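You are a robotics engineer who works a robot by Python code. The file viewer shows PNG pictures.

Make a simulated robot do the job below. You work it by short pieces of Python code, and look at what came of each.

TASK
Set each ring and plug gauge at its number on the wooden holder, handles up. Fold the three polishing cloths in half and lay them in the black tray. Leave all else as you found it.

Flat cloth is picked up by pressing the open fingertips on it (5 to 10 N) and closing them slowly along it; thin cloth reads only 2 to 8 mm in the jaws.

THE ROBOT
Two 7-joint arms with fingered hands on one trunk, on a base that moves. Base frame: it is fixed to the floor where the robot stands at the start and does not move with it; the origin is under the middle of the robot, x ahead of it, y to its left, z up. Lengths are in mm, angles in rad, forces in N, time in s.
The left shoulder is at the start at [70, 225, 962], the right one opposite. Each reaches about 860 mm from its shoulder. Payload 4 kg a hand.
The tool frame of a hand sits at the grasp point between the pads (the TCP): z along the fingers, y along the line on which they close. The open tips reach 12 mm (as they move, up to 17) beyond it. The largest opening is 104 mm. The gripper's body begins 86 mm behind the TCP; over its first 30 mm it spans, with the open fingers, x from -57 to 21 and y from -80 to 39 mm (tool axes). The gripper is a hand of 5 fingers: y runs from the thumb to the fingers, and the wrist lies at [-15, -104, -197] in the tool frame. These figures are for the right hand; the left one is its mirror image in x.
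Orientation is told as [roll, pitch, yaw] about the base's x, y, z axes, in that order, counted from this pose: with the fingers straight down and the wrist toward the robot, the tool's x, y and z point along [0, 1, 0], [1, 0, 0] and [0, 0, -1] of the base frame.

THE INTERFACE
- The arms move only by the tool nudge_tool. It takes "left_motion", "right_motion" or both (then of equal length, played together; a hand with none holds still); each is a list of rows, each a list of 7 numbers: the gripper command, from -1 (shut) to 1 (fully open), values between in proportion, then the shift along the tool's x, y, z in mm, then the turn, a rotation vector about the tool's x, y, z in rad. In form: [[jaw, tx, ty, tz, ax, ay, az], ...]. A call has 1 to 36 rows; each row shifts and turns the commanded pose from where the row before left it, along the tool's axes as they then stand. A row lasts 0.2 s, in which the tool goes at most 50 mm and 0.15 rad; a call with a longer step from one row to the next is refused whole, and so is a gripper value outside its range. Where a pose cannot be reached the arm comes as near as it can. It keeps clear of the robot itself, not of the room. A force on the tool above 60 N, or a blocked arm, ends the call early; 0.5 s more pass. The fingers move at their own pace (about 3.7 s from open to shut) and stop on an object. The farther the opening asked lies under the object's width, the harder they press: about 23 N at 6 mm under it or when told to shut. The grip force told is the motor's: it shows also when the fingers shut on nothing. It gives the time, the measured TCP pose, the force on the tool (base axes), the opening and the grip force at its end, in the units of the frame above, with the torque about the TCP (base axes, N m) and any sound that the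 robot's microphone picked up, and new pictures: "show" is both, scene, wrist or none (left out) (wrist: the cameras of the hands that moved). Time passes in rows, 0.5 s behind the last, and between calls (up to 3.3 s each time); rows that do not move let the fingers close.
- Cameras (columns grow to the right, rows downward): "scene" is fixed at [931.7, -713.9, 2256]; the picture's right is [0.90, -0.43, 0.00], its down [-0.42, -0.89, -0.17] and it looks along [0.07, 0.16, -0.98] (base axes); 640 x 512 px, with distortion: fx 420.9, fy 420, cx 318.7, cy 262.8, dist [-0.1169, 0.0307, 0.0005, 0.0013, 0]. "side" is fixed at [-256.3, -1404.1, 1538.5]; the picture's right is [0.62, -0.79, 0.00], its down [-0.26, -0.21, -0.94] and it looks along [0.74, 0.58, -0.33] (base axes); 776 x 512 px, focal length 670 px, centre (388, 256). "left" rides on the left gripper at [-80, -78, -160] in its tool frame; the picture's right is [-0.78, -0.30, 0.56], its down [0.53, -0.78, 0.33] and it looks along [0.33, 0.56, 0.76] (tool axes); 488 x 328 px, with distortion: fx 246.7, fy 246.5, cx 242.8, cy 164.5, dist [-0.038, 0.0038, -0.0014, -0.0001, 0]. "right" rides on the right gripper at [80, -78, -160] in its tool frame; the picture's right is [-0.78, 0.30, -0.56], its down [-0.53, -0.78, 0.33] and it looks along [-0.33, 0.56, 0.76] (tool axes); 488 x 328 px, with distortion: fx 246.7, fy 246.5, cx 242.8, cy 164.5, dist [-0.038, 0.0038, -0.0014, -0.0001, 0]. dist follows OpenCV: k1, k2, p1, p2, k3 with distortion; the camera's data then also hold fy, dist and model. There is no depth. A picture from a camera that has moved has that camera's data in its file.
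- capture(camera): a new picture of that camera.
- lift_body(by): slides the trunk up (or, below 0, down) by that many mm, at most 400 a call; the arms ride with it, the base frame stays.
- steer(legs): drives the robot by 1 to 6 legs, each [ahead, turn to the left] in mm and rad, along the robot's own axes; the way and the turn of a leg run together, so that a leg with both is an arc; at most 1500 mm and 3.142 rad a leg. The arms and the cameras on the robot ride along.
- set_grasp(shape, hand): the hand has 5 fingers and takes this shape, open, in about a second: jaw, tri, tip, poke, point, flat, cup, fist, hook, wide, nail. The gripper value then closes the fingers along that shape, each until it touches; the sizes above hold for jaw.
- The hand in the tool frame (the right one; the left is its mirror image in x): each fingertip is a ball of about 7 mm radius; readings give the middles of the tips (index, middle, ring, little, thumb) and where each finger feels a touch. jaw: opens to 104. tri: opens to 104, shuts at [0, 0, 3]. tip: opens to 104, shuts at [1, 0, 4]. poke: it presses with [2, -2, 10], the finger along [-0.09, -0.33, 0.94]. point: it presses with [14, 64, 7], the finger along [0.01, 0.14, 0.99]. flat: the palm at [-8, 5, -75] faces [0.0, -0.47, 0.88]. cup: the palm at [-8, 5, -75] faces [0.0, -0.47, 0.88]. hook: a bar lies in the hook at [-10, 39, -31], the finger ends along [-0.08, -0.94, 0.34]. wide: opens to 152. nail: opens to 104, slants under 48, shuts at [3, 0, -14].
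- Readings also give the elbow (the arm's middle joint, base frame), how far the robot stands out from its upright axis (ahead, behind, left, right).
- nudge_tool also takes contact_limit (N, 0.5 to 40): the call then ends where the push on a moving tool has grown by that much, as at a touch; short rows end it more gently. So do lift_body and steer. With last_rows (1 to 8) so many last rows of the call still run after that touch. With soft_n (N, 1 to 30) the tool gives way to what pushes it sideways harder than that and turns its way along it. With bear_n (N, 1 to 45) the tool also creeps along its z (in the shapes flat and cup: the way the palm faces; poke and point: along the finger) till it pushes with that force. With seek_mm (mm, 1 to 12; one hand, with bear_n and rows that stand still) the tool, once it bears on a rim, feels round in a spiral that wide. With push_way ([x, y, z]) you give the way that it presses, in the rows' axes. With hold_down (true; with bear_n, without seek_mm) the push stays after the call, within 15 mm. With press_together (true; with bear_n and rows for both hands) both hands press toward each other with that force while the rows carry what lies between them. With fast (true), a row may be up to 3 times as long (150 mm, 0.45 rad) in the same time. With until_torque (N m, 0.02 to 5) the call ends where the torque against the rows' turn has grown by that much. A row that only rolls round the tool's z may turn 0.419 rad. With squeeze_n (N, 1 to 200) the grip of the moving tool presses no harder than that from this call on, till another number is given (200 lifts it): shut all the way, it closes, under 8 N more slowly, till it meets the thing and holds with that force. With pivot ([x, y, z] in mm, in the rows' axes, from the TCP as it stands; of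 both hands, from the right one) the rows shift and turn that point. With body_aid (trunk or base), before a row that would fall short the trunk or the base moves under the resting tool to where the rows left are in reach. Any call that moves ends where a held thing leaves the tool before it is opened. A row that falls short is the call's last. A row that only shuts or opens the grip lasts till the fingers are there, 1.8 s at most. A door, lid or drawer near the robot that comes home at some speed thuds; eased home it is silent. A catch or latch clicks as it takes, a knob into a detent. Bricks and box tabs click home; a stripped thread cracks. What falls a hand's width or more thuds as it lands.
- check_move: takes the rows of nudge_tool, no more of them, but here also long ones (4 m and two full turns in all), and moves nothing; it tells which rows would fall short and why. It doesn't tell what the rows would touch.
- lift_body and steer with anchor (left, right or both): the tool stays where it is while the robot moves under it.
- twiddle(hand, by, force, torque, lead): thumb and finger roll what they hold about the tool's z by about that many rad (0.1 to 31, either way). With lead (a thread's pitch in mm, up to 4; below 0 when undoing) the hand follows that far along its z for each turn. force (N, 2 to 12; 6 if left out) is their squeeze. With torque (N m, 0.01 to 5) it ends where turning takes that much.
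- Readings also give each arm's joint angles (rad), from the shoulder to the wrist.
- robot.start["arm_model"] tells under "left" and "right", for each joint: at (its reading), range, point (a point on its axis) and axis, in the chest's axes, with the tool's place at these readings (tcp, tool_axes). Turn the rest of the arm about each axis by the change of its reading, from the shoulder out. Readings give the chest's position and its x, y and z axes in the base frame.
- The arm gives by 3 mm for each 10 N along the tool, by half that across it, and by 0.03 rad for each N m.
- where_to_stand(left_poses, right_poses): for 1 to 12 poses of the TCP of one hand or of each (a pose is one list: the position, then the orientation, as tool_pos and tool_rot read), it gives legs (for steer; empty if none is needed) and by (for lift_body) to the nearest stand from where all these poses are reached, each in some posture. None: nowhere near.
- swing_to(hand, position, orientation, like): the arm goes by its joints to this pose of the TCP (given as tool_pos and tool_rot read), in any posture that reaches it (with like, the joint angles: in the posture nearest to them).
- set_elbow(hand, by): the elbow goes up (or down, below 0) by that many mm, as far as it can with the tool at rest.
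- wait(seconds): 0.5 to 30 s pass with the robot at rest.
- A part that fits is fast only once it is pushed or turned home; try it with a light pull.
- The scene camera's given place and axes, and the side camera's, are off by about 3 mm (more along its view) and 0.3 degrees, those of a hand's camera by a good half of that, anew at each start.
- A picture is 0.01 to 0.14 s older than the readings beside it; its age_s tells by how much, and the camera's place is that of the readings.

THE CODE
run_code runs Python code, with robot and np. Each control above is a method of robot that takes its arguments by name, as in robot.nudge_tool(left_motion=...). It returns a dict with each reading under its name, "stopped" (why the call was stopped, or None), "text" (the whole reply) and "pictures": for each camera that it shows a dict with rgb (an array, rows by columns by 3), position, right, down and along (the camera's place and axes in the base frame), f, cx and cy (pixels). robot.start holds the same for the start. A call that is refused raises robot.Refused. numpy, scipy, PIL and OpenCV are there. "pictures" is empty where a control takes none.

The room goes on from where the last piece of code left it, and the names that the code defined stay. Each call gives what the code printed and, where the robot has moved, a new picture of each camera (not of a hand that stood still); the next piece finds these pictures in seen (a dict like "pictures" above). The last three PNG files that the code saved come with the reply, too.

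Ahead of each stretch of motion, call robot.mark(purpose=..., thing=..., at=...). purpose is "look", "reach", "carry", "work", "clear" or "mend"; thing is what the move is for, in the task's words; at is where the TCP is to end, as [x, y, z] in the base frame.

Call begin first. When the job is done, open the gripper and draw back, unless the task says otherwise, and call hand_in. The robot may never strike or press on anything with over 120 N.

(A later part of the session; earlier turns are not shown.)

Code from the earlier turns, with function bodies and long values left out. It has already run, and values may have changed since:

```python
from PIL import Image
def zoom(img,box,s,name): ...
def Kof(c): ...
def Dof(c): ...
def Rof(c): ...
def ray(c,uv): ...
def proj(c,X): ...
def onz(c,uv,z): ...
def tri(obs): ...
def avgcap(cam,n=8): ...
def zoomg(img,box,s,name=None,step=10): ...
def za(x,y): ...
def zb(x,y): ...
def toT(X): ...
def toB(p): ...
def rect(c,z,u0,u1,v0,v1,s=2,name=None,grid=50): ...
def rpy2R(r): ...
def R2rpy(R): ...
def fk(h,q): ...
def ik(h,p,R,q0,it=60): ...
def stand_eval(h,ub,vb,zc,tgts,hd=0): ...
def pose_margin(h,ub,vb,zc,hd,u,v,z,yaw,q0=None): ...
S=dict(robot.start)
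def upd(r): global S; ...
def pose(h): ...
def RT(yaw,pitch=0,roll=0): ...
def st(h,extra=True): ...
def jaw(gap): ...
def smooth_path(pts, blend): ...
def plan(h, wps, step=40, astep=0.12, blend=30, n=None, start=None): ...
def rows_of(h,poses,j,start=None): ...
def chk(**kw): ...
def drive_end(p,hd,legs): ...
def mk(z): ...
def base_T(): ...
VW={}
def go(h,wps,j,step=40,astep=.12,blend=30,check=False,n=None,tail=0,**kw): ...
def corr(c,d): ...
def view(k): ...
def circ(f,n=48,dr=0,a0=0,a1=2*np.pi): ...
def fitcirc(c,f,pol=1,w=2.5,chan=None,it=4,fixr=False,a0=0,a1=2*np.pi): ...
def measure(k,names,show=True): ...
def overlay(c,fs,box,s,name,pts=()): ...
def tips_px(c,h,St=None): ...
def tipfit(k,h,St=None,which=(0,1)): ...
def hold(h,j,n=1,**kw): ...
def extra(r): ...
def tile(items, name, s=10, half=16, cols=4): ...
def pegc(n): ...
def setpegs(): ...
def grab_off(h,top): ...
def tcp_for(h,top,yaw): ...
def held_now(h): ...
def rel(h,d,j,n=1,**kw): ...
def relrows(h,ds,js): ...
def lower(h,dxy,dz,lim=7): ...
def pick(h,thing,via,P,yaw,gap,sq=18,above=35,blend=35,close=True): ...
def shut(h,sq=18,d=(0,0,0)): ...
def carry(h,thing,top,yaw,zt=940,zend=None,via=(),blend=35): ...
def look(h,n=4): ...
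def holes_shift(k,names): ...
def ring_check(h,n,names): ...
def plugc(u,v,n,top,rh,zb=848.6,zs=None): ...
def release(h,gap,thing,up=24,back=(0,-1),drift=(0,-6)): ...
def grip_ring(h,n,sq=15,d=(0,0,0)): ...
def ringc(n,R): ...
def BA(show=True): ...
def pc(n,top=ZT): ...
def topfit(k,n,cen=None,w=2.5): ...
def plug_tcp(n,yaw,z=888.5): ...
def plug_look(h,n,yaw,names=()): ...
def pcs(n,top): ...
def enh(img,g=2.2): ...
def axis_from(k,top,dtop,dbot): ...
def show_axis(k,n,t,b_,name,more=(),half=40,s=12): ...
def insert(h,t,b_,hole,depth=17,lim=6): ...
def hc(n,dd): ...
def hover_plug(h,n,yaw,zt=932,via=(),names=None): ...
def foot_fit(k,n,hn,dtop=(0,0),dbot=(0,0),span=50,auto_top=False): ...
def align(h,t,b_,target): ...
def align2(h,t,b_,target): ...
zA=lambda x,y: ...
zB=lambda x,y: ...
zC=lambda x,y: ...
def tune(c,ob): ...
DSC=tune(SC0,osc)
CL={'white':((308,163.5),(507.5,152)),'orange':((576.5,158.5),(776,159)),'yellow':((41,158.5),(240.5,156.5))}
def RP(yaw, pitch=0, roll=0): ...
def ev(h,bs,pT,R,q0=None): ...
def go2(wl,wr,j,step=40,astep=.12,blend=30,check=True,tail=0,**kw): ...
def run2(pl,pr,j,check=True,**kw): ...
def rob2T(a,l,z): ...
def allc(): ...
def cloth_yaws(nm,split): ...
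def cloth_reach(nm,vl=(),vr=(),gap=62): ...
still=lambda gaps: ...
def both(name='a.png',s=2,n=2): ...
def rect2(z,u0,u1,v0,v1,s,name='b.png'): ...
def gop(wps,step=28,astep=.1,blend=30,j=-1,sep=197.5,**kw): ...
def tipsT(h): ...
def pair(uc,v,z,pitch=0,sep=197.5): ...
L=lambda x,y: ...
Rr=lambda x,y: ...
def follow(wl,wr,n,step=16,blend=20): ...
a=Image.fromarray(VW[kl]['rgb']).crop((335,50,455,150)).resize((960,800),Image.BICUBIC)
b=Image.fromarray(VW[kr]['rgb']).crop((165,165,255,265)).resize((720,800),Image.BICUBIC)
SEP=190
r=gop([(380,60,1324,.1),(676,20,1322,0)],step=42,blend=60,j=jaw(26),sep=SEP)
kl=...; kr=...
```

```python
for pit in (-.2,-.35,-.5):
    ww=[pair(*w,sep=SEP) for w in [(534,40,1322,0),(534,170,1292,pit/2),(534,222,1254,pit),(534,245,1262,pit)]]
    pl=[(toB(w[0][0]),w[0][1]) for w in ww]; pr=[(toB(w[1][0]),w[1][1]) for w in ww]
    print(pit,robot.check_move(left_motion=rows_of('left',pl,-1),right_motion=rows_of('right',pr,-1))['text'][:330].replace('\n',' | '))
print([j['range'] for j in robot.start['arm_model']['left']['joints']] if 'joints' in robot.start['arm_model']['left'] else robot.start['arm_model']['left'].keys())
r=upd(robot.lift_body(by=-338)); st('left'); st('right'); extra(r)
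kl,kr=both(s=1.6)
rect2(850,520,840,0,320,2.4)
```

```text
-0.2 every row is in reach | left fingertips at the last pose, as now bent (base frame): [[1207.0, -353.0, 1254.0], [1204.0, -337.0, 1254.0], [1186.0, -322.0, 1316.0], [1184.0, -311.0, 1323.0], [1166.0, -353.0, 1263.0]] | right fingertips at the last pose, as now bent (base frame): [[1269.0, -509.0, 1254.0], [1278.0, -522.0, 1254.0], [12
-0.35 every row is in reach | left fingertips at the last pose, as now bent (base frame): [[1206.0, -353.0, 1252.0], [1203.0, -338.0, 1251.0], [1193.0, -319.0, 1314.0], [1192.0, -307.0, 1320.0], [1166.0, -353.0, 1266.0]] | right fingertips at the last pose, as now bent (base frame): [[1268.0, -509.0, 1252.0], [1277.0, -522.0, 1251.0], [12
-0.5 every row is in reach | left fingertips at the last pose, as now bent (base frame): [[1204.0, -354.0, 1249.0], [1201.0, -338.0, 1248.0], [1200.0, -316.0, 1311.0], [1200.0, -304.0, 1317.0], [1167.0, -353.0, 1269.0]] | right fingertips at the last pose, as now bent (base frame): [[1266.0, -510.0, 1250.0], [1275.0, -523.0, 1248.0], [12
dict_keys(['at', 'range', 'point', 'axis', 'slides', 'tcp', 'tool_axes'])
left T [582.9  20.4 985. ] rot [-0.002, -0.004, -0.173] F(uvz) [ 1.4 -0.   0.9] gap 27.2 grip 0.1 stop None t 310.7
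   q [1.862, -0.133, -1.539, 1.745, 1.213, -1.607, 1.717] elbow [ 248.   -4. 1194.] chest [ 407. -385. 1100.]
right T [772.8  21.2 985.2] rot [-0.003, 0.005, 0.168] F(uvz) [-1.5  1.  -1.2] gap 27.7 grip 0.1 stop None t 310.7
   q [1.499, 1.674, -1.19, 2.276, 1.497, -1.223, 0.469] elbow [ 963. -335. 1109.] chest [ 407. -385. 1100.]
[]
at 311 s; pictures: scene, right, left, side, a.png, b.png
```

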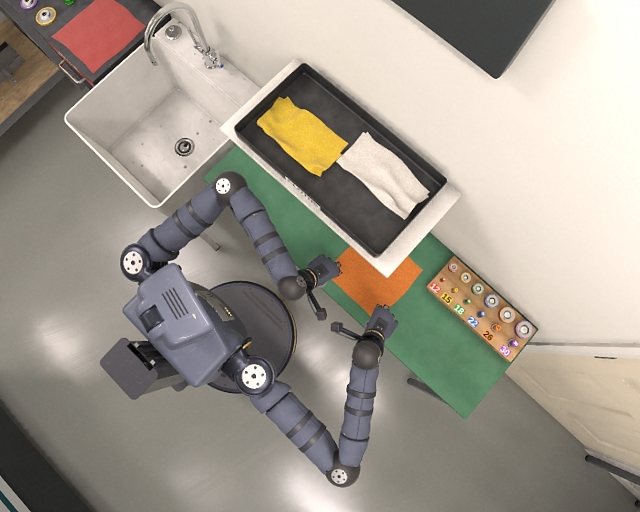

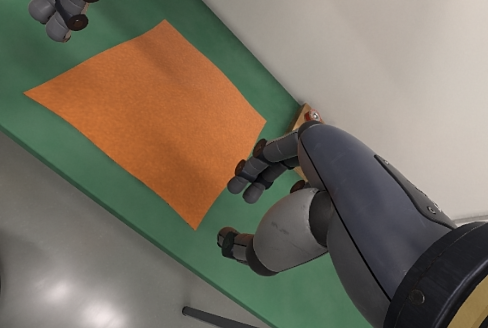

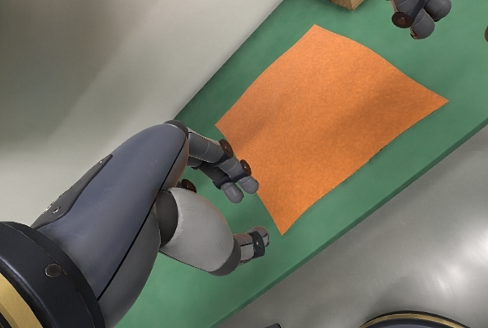

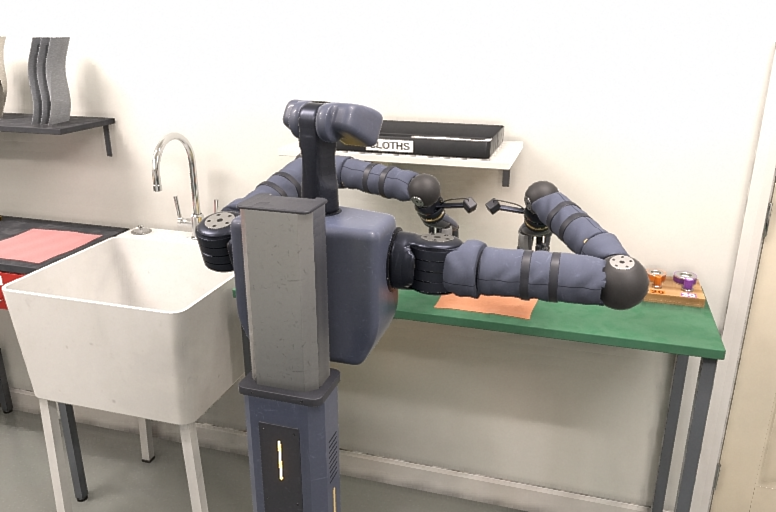

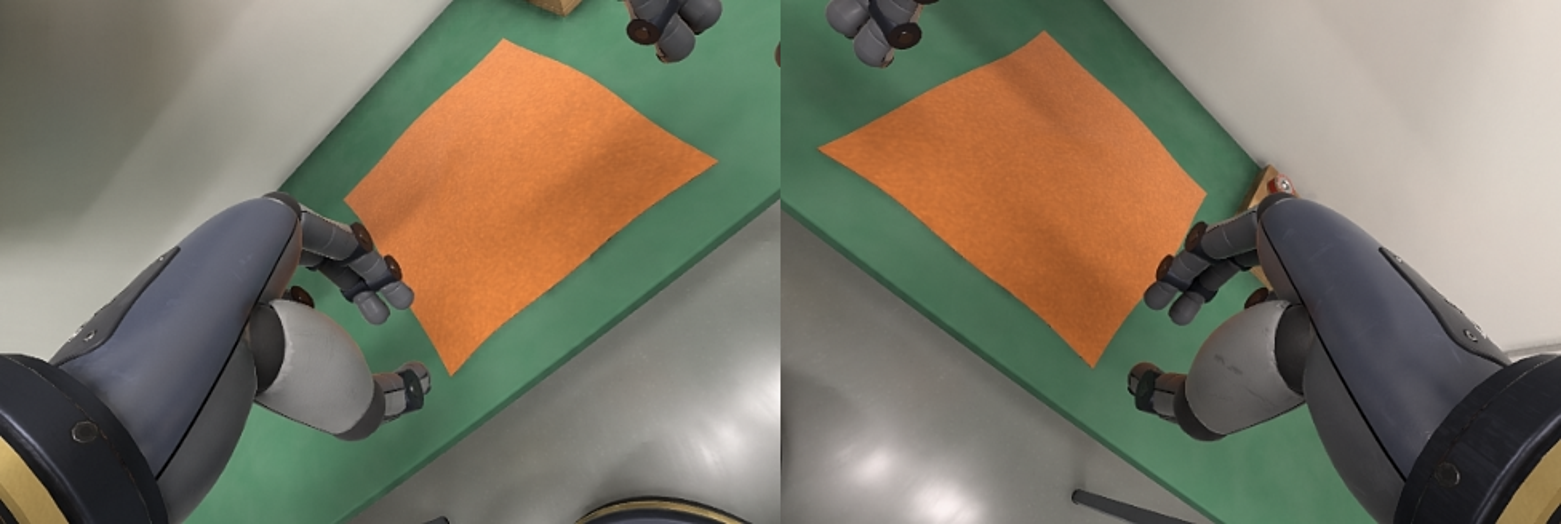

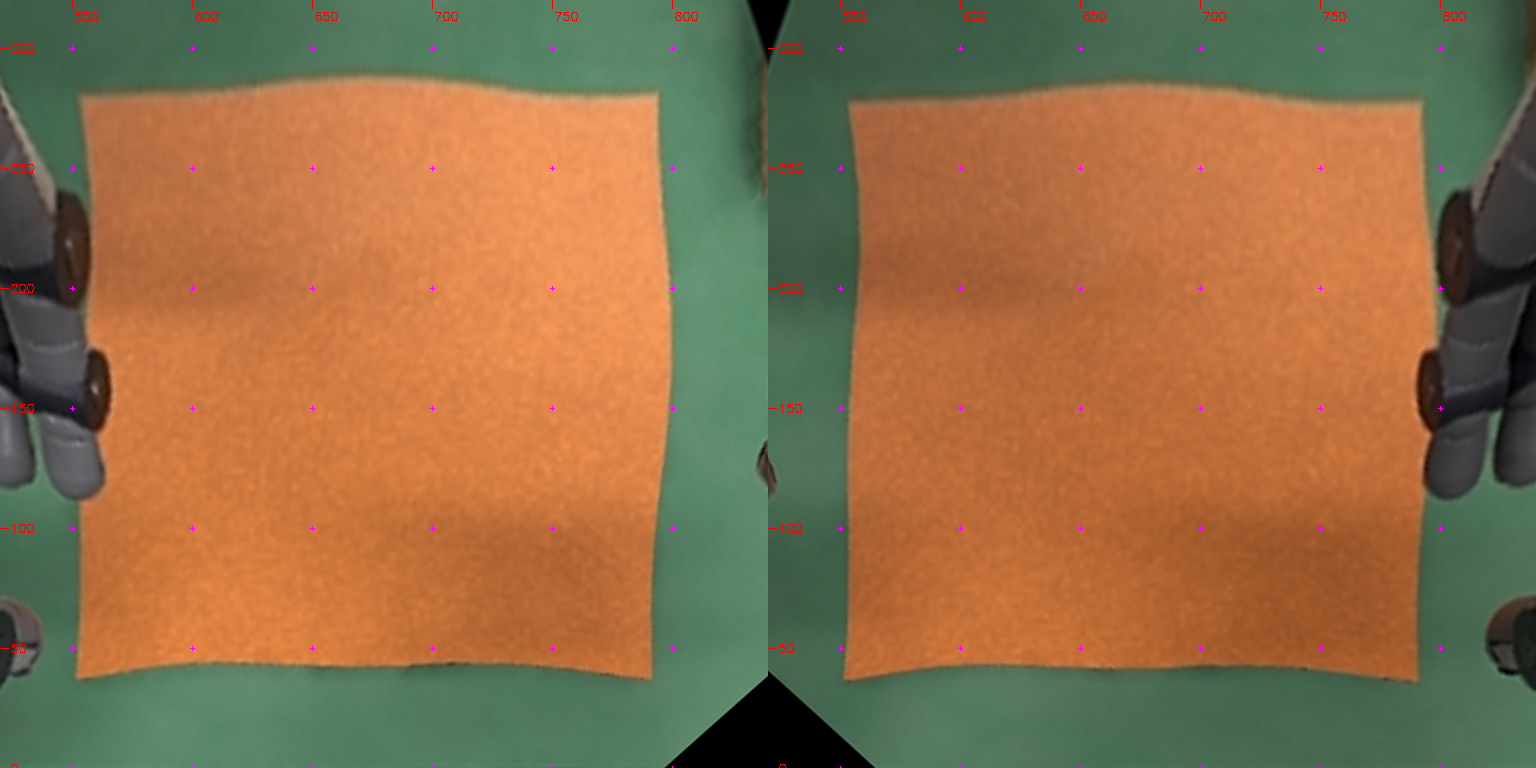

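```python
CL['orange']=((581,165),(771,169.5))
robot.mark(purpose='reach',thing='orange polishing cloth',at=toB([581,165,861]).tolist())
yl,yr=-.15,.18
r=go2([((581,115,950),yl),((581,165,905),yl),((581,165,865),yl)],[((771,119,950),yr),((771,169.5,905),yr),((771,169.5,865),yr)],jaw(72),step=30,tail=1)
for h in ('left','right'): print(h,tipsT(h).round(1)[[0,1,4]].tolist())
kl,kr=both(s=1.6)
```

```text
left T [579.3 165.7 864.5] rot [0.002, 0.002, -0.148] F(uvz) [0.8 0.  0.9] gap 69.9 grip 0.1 stop None t 313.6
   q [1.518, -0.119, -1.628, 1.332, 0.897, -1.367, 1.4] elbow [ 244.   11. 1082.] chest [ 407. -385. 1100.]
right T [769.  170.2 865. ] rot [-0.003, -0.003, 0.185] F(uvz) [ 0.7  1.  -0.7] gap 71.1 grip 0.1 stop None t 313.6
   q [1.309, 1.274, -1.374, 1.824, 1.22, -0.935, 0.44] elbow [ 943. -207. 1074.] chest [ 407. -385. 1100.]
[]
left [[593.1, 207.2, 860.6], [577.8, 209.5, 860.8], [572.6, 122.4, 861.7]]
right [[752.0, 210.3, 861.2], [768.9, 214.2, 861.8], [776.4, 126.8, 861.9]]
at 314 s; pictures: scene, right, left, side, a.png
```

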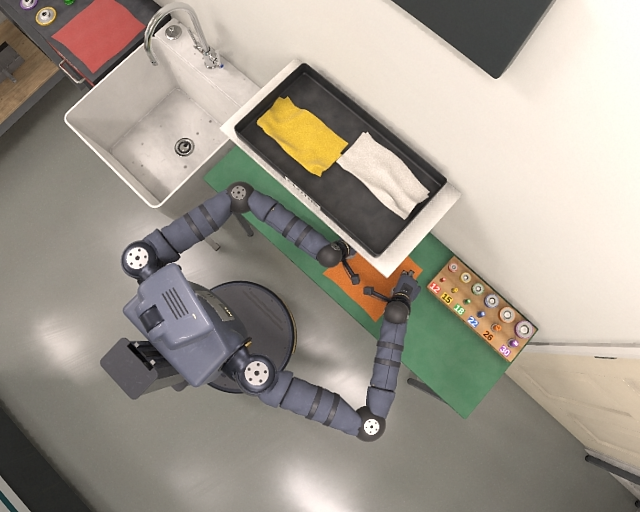

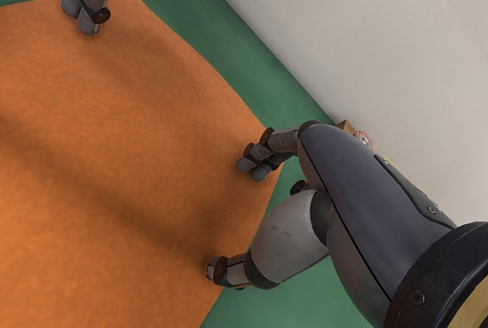

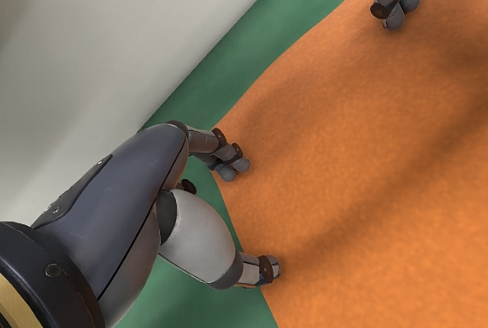

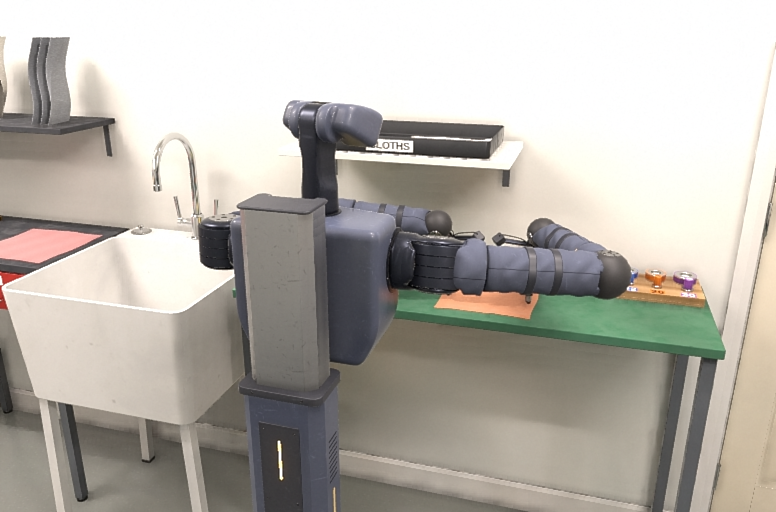

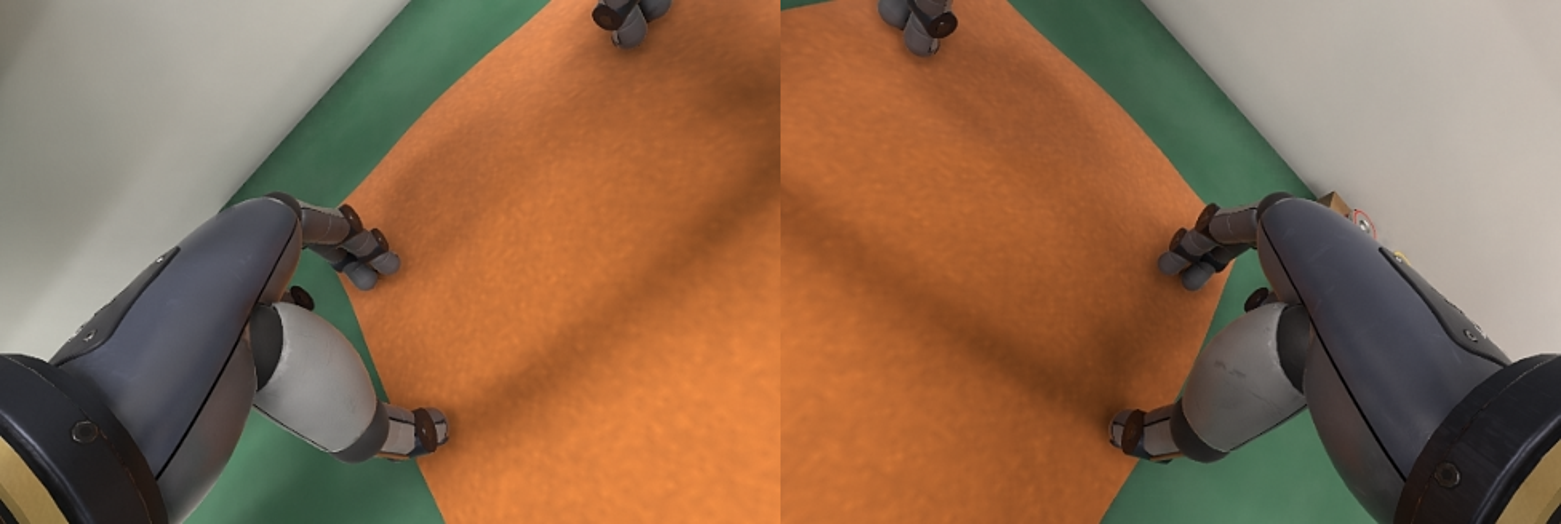

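```python
robot.mark(purpose='work',thing='orange polishing cloth (fold)',at=toB([580,165,861]).tolist())
rows=still([72]*5)+[[-1,0,0,0,0,0,0]]*2
r=upd(robot.nudge_tool(left_motion=rows,right_motion=rows,bear_n=7,squeeze_n=200)); st('left'); st('right'); extra(r)
print(S['left_fingertips'],S['right_fingertips'])
kl,kr=both(s=1.6)
rect2(850,520,840,0,320,2.4)
rect(corr(avgcap('scene',3),DSC),850,520,840,0,320,2,'c.png')
```

```text
left T [577.9 166.1 861.2] rot [0.002, -0.007, -0.146] F(uvz) [0.3 1.8 6.7] gap 4.9 grip 22.7 stop None t 319.4
   q [1.51, -0.117, -1.634, 1.332, 0.881, -1.363, 1.405] elbow [ 243.   11. 1079.] chest [ 406. -387. 1100.]
right T [767.8 170.  860.2] rot [-0.004, -0.01, 0.187] F(uvz) [0.7 0.1 7.3] gap 8.5 grip 22.8 stop None t 319.4
   q [1.292, 1.272, -1.374, 1.822, 1.206, -0.916, 0.447] elbow [ 943. -207. 1072.] chest [ 406. -387. 1100.]
['left_mean force: [0.6, -0.36, 6.09]', 'right_mean force: [0.24, 0.31, 6.19]']
[[-8.4, -4.5, 2.2], [8.7, 15.7, 0.8], [25.3, -4.4, -65.8], [36.8, -4.7, -70.9], [1.9, 1.7, -2.5]] [[7.9, 12.2, 2.0], [-12.7, 4.2, 2.5], [-24.7, -5.7, -65.3], [-37.1, -6.6, -70.0], [2.6, -2.4, 0.5]]
at 319 s; pictures: scene, right, left, side, a.png, b.png, c.png
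```

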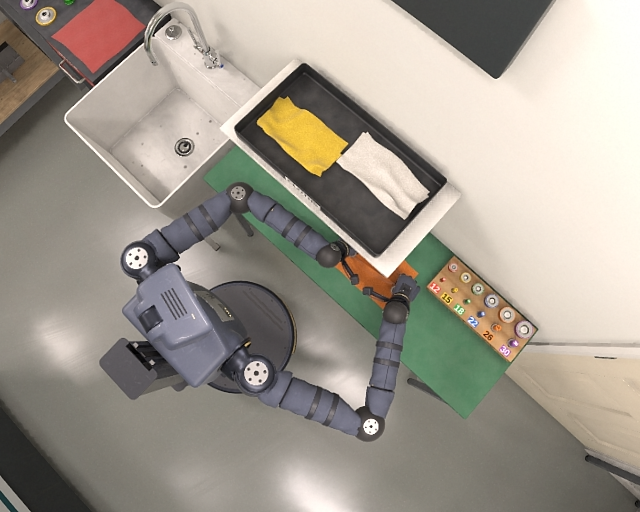

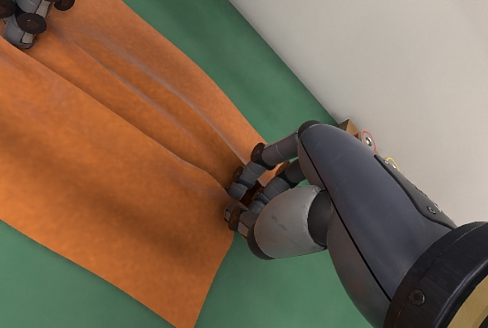

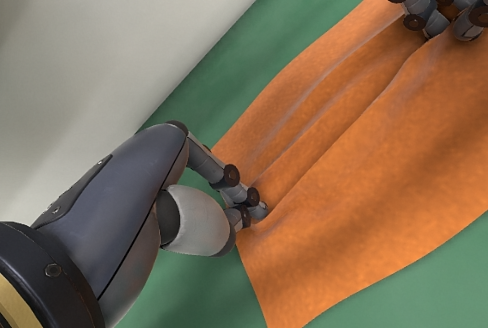

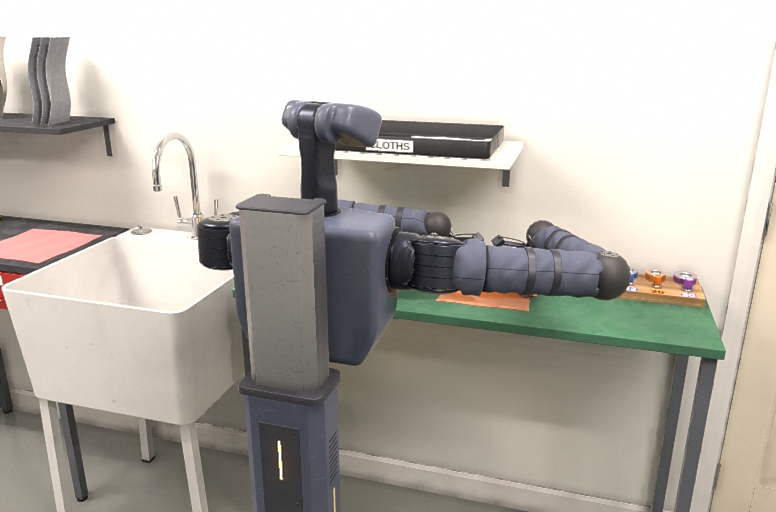

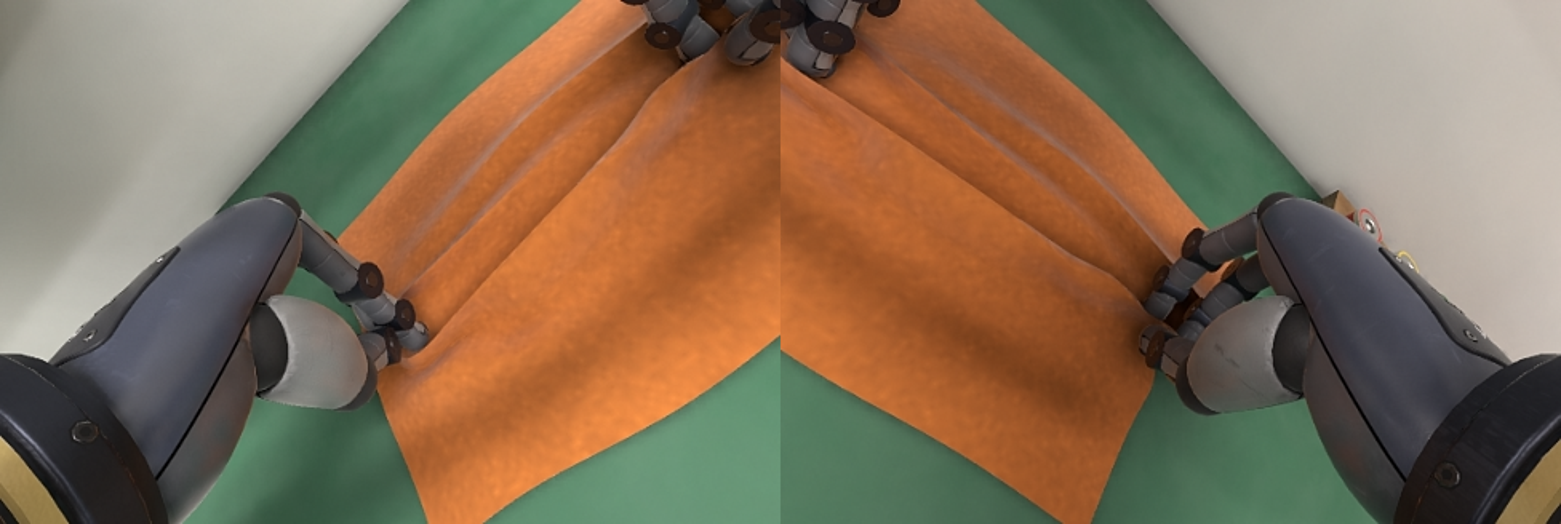

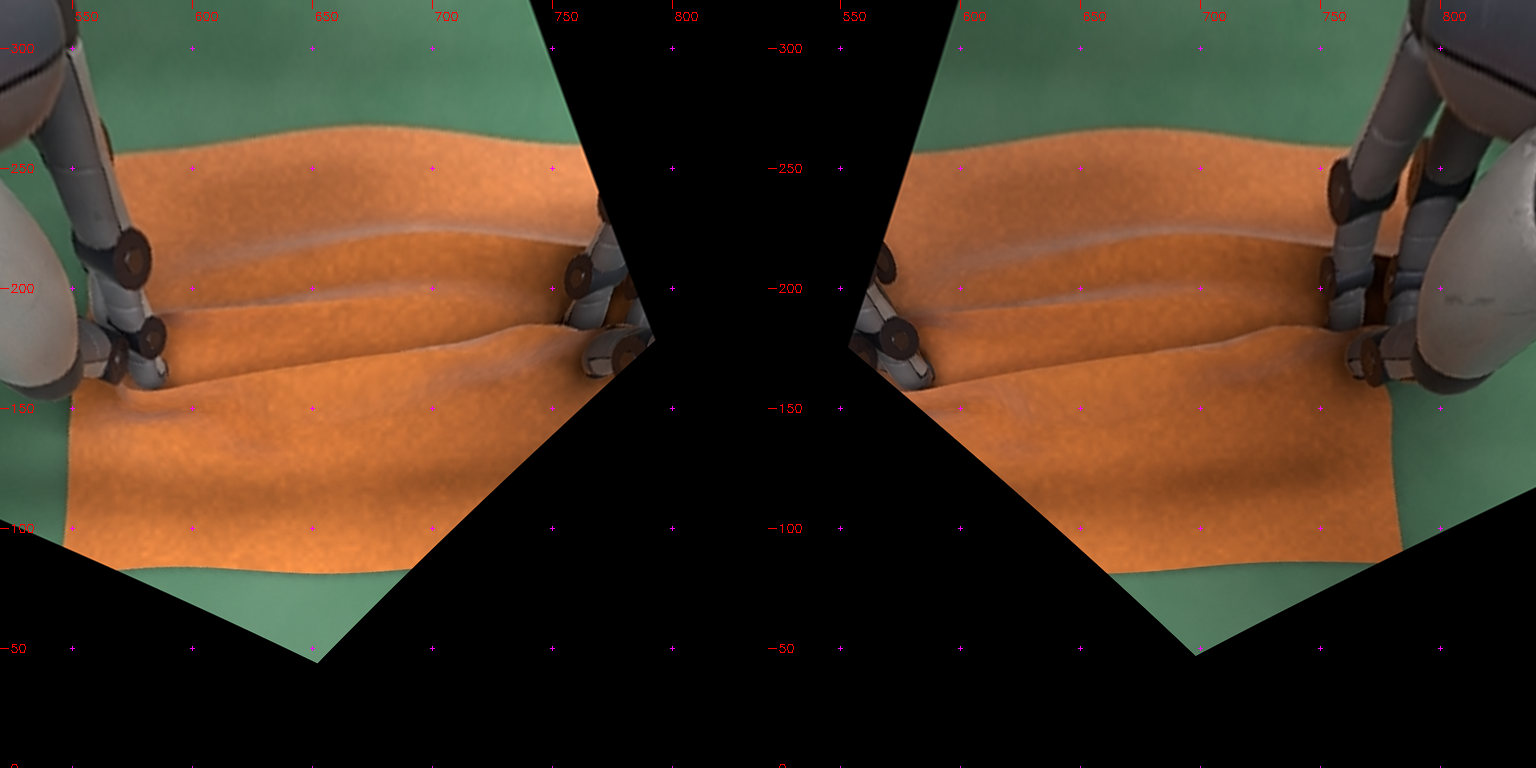

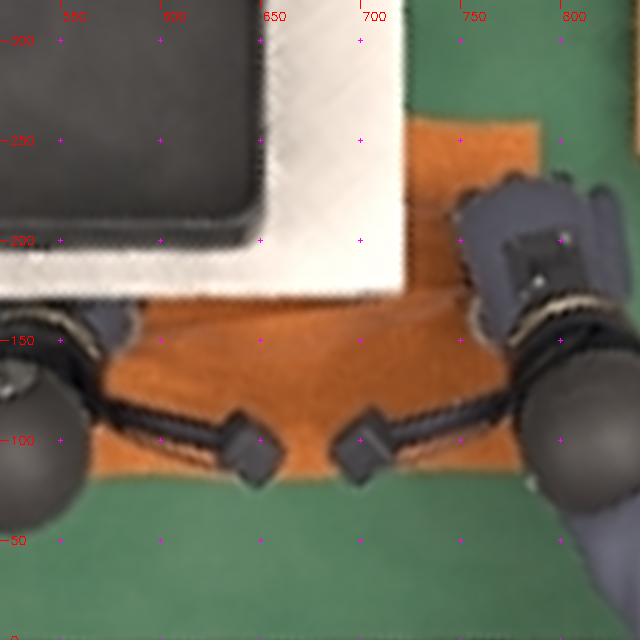

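```python
dl=[(0,0,0),(0,0,8),(0,0,10),(0,0,12),(0,0,14)]
r=upd(robot.nudge_tool(left_motion=relrows('left',dl,[-1]*5),right_motion=relrows('right',dl,[-1]*5))); st('left'); st('right'); extra(r)
print(S['left_fingertips'],S['right_fingertips'])
kl,kr=both(s=1.6)
rect2(850,520,840,0,320,2.4)
```

```text
left T [579.1 165.8 900.1] rot [0.002, 0.002, -0.148] F(uvz) [ 2.  -0.6 -2.4] gap 4.2 grip 23.0 stop None t 321.0
   q [1.564, -0.115, -1.569, 1.34, 0.935, -1.419, 1.363] elbow [ 243.   11. 1098.] chest [ 408. -385. 1100.]
right T [769.  170.7 898.7] rot [-0.003, -0.004, 0.185] F(uvz) [-0.3  3.1 -0.6] gap 7.4 grip 23.4 stop None t 321.0
   q [1.353, 1.274, -1.323, 1.829, 1.271, -1.019, 0.415] elbow [ 943. -207. 1080.] chest [ 408. -385. 1100.]
[]
[[-8.4, -4.5, 2.2], [8.9, 16.1, 2.3], [25.3, -4.4, -65.8], [36.8, -4.7, -70.9], [1.7, 3.4, -2.0]] [[9.5, 13.0, 2.6], [-12.5, -0.4, -1.2], [-24.9, -5.0, -66.0], [-36.8, -4.4, -70.2], [2.8, 0.2, -1.1]]
at 321 s; pictures: scene, right, left, side, a.png, b.png
```

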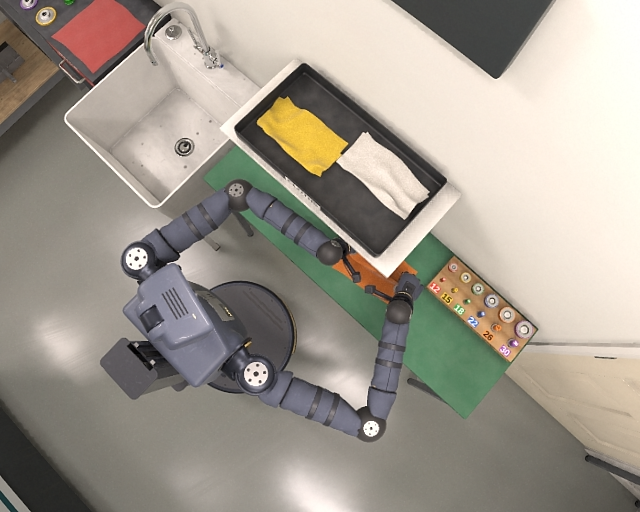

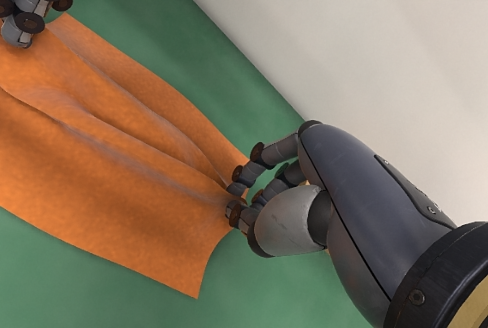

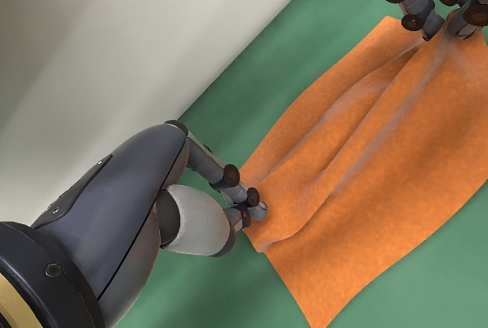

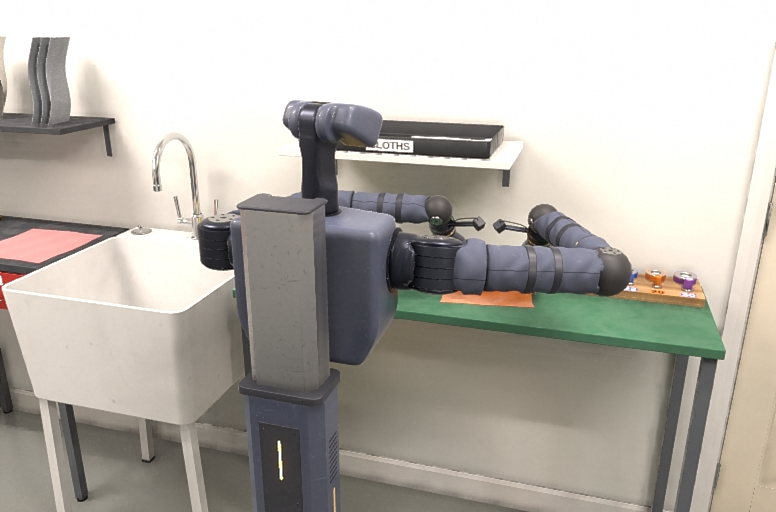

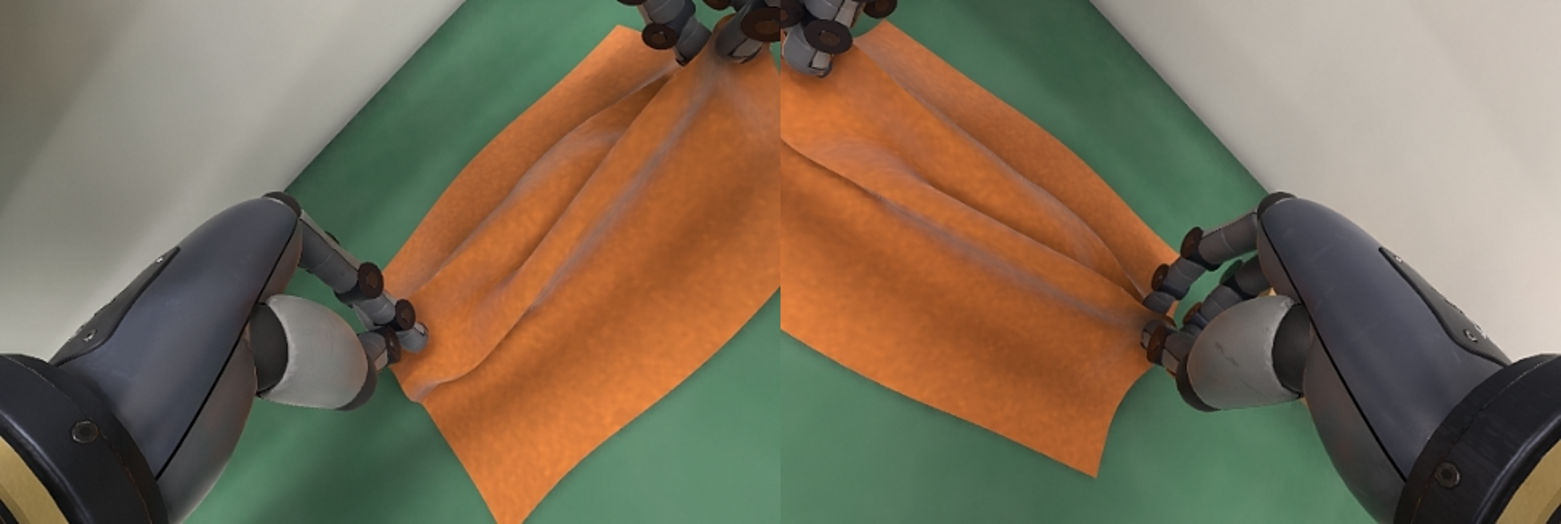

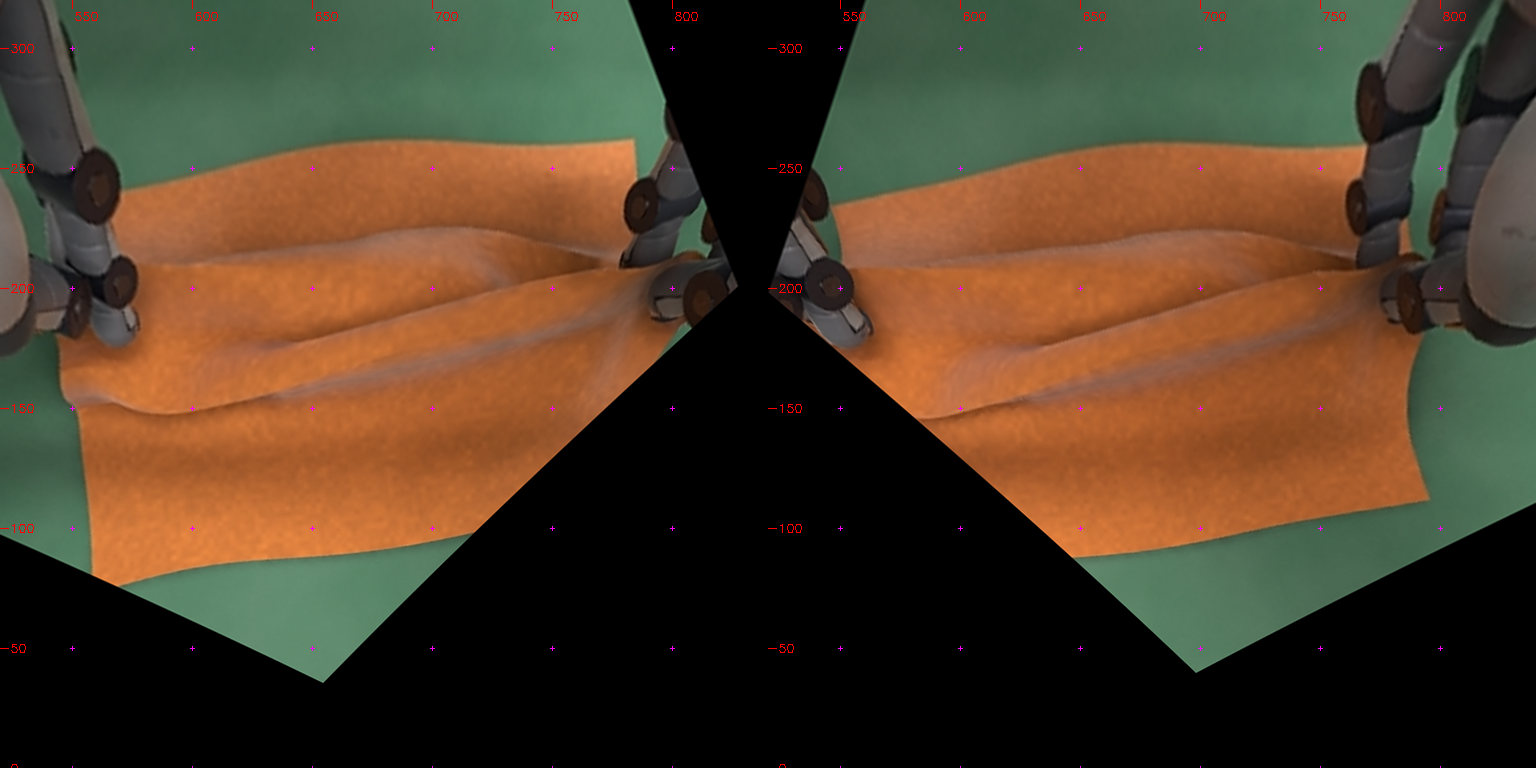

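```python
robot.mark(purpose='mend',thing='orange polishing cloth',at=toB([579,177,917]).tolist())
dl=[(0,4,6),(0,4,6),(0,3,5)]; dr=[(0,-3,6),(0,-3,6),(0,-2,5)]
r=upd(robot.nudge_tool(left_motion=relrows('left',dl,[-1]*3),right_motion=relrows('right',dr,[-1]*3))); st('left'); st('right'); extra(r)
kl,kr=both(s=1.6)
rect2(850,520,840,0,320,2.4)
```

```text
left T [579.1 176.3 917.7] rot [0.002, 0.002, -0.148] F(uvz) [ 2.2 -0.7 -2.2] gap 3.9 grip 22.8 stop None t 322.5
   q [1.587, -0.122, -1.541, 1.295, 0.958, -1.422, 1.316] elbow [ 245.   11. 1106.] chest [ 407. -385. 1100.]
right T [769.  163.3 915.9] rot [-0.003, -0.004, 0.185] F(uvz) [-0.2  1.4 -1.8] gap 7.4 grip 23.1 stop None t 322.5
   q [1.375, 1.293, -1.3, 1.857, 1.292, -1.061, 0.414] elbow [ 945. -212. 1084.] chest [ 407. -385. 1100.]
[]
at 323 s; pictures: scene, right, left, side, a.png, b.png
```

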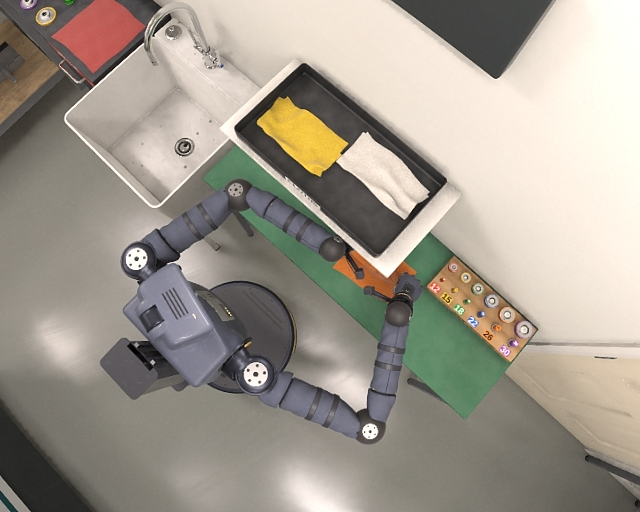

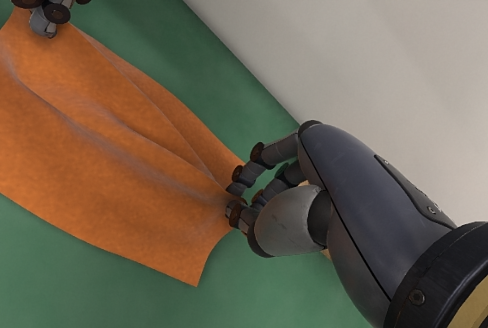

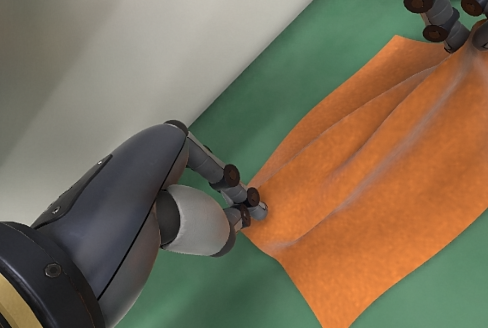

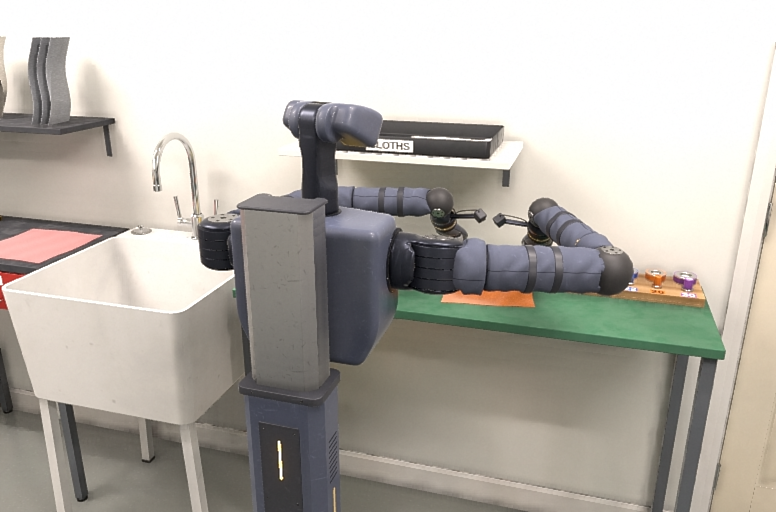

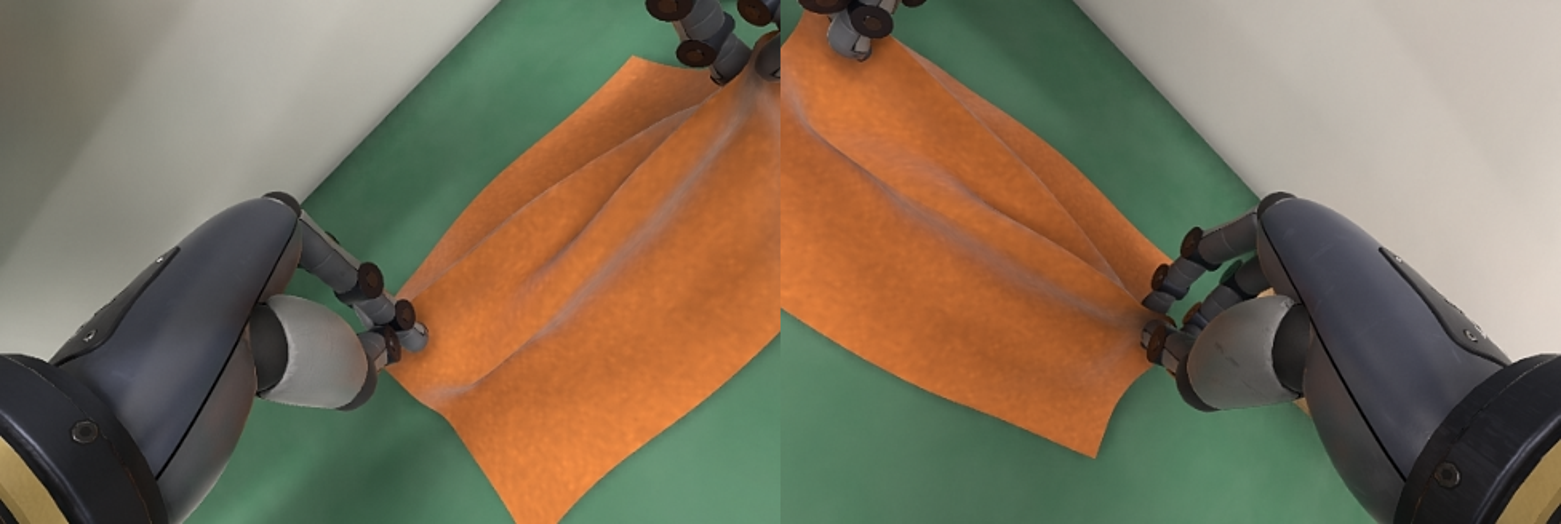

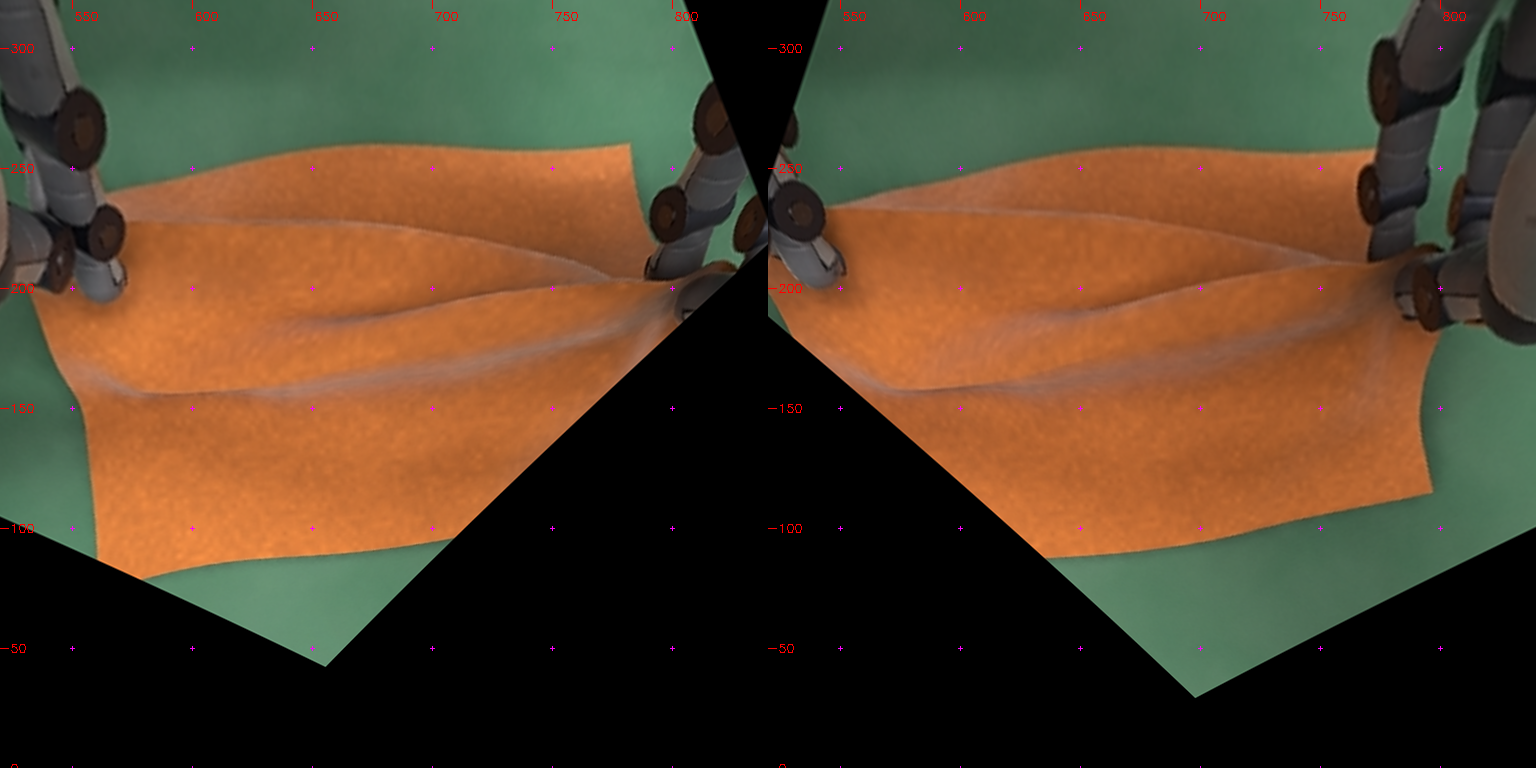

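```python
P=plan('left',[((580,160,892),RP(-.15,.25))],8,.07,0)
r=upd(robot.nudge_tool(left_motion=rows_of('left',P,-1)+still([52]))); st('left'); st('right'); extra(r)
print(tipsT('left').round(1)[[0,1,4]].tolist())
kl,kr=both(s=1.6,n=3)
rect2(850,520,840,0,320,2.4)
rect(corr(avgcap('scene',4),DSC),850,520,840,0,320,2.4,'c.png')
print(toT(view(kl)['position']),toT(view(kr)['position']))
```

```text
left T [579.5 160.3 891.5] rot [0.033, -0.25, -0.153] F(uvz) [ 1.1 -1.2  1. ] gap 51.7 grip 0.0 stop None t 328.5
   q [1.492, -0.101, -1.632, 1.515, 0.599, -1.489, 1.536] elbow [ 238.   11. 1077.] chest [ 407. -385. 1103.]
right T [769.  163.4 915.8] rot [-0.003, -0.004, 0.185] F(uvz) [-0.8  0.2 -2. ] gap 7.4 grip 23.3 stop None t 328.5
   q [1.377, 1.293, -1.311, 1.855, 1.29, -1.052, 0.417] elbow [ 945. -212. 1087.] chest [ 407. -385. 1103.]
[]
[[593.1, 190.6, 895.5], [576.2, 194.1, 896.1], [574.1, 128.5, 880.4]]
[ 647.04   34.84 1024.53] [ 703.39   72.02 1074.73]
at 329 s; pictures: scene, left, side, a.png, b.png, c.png
```

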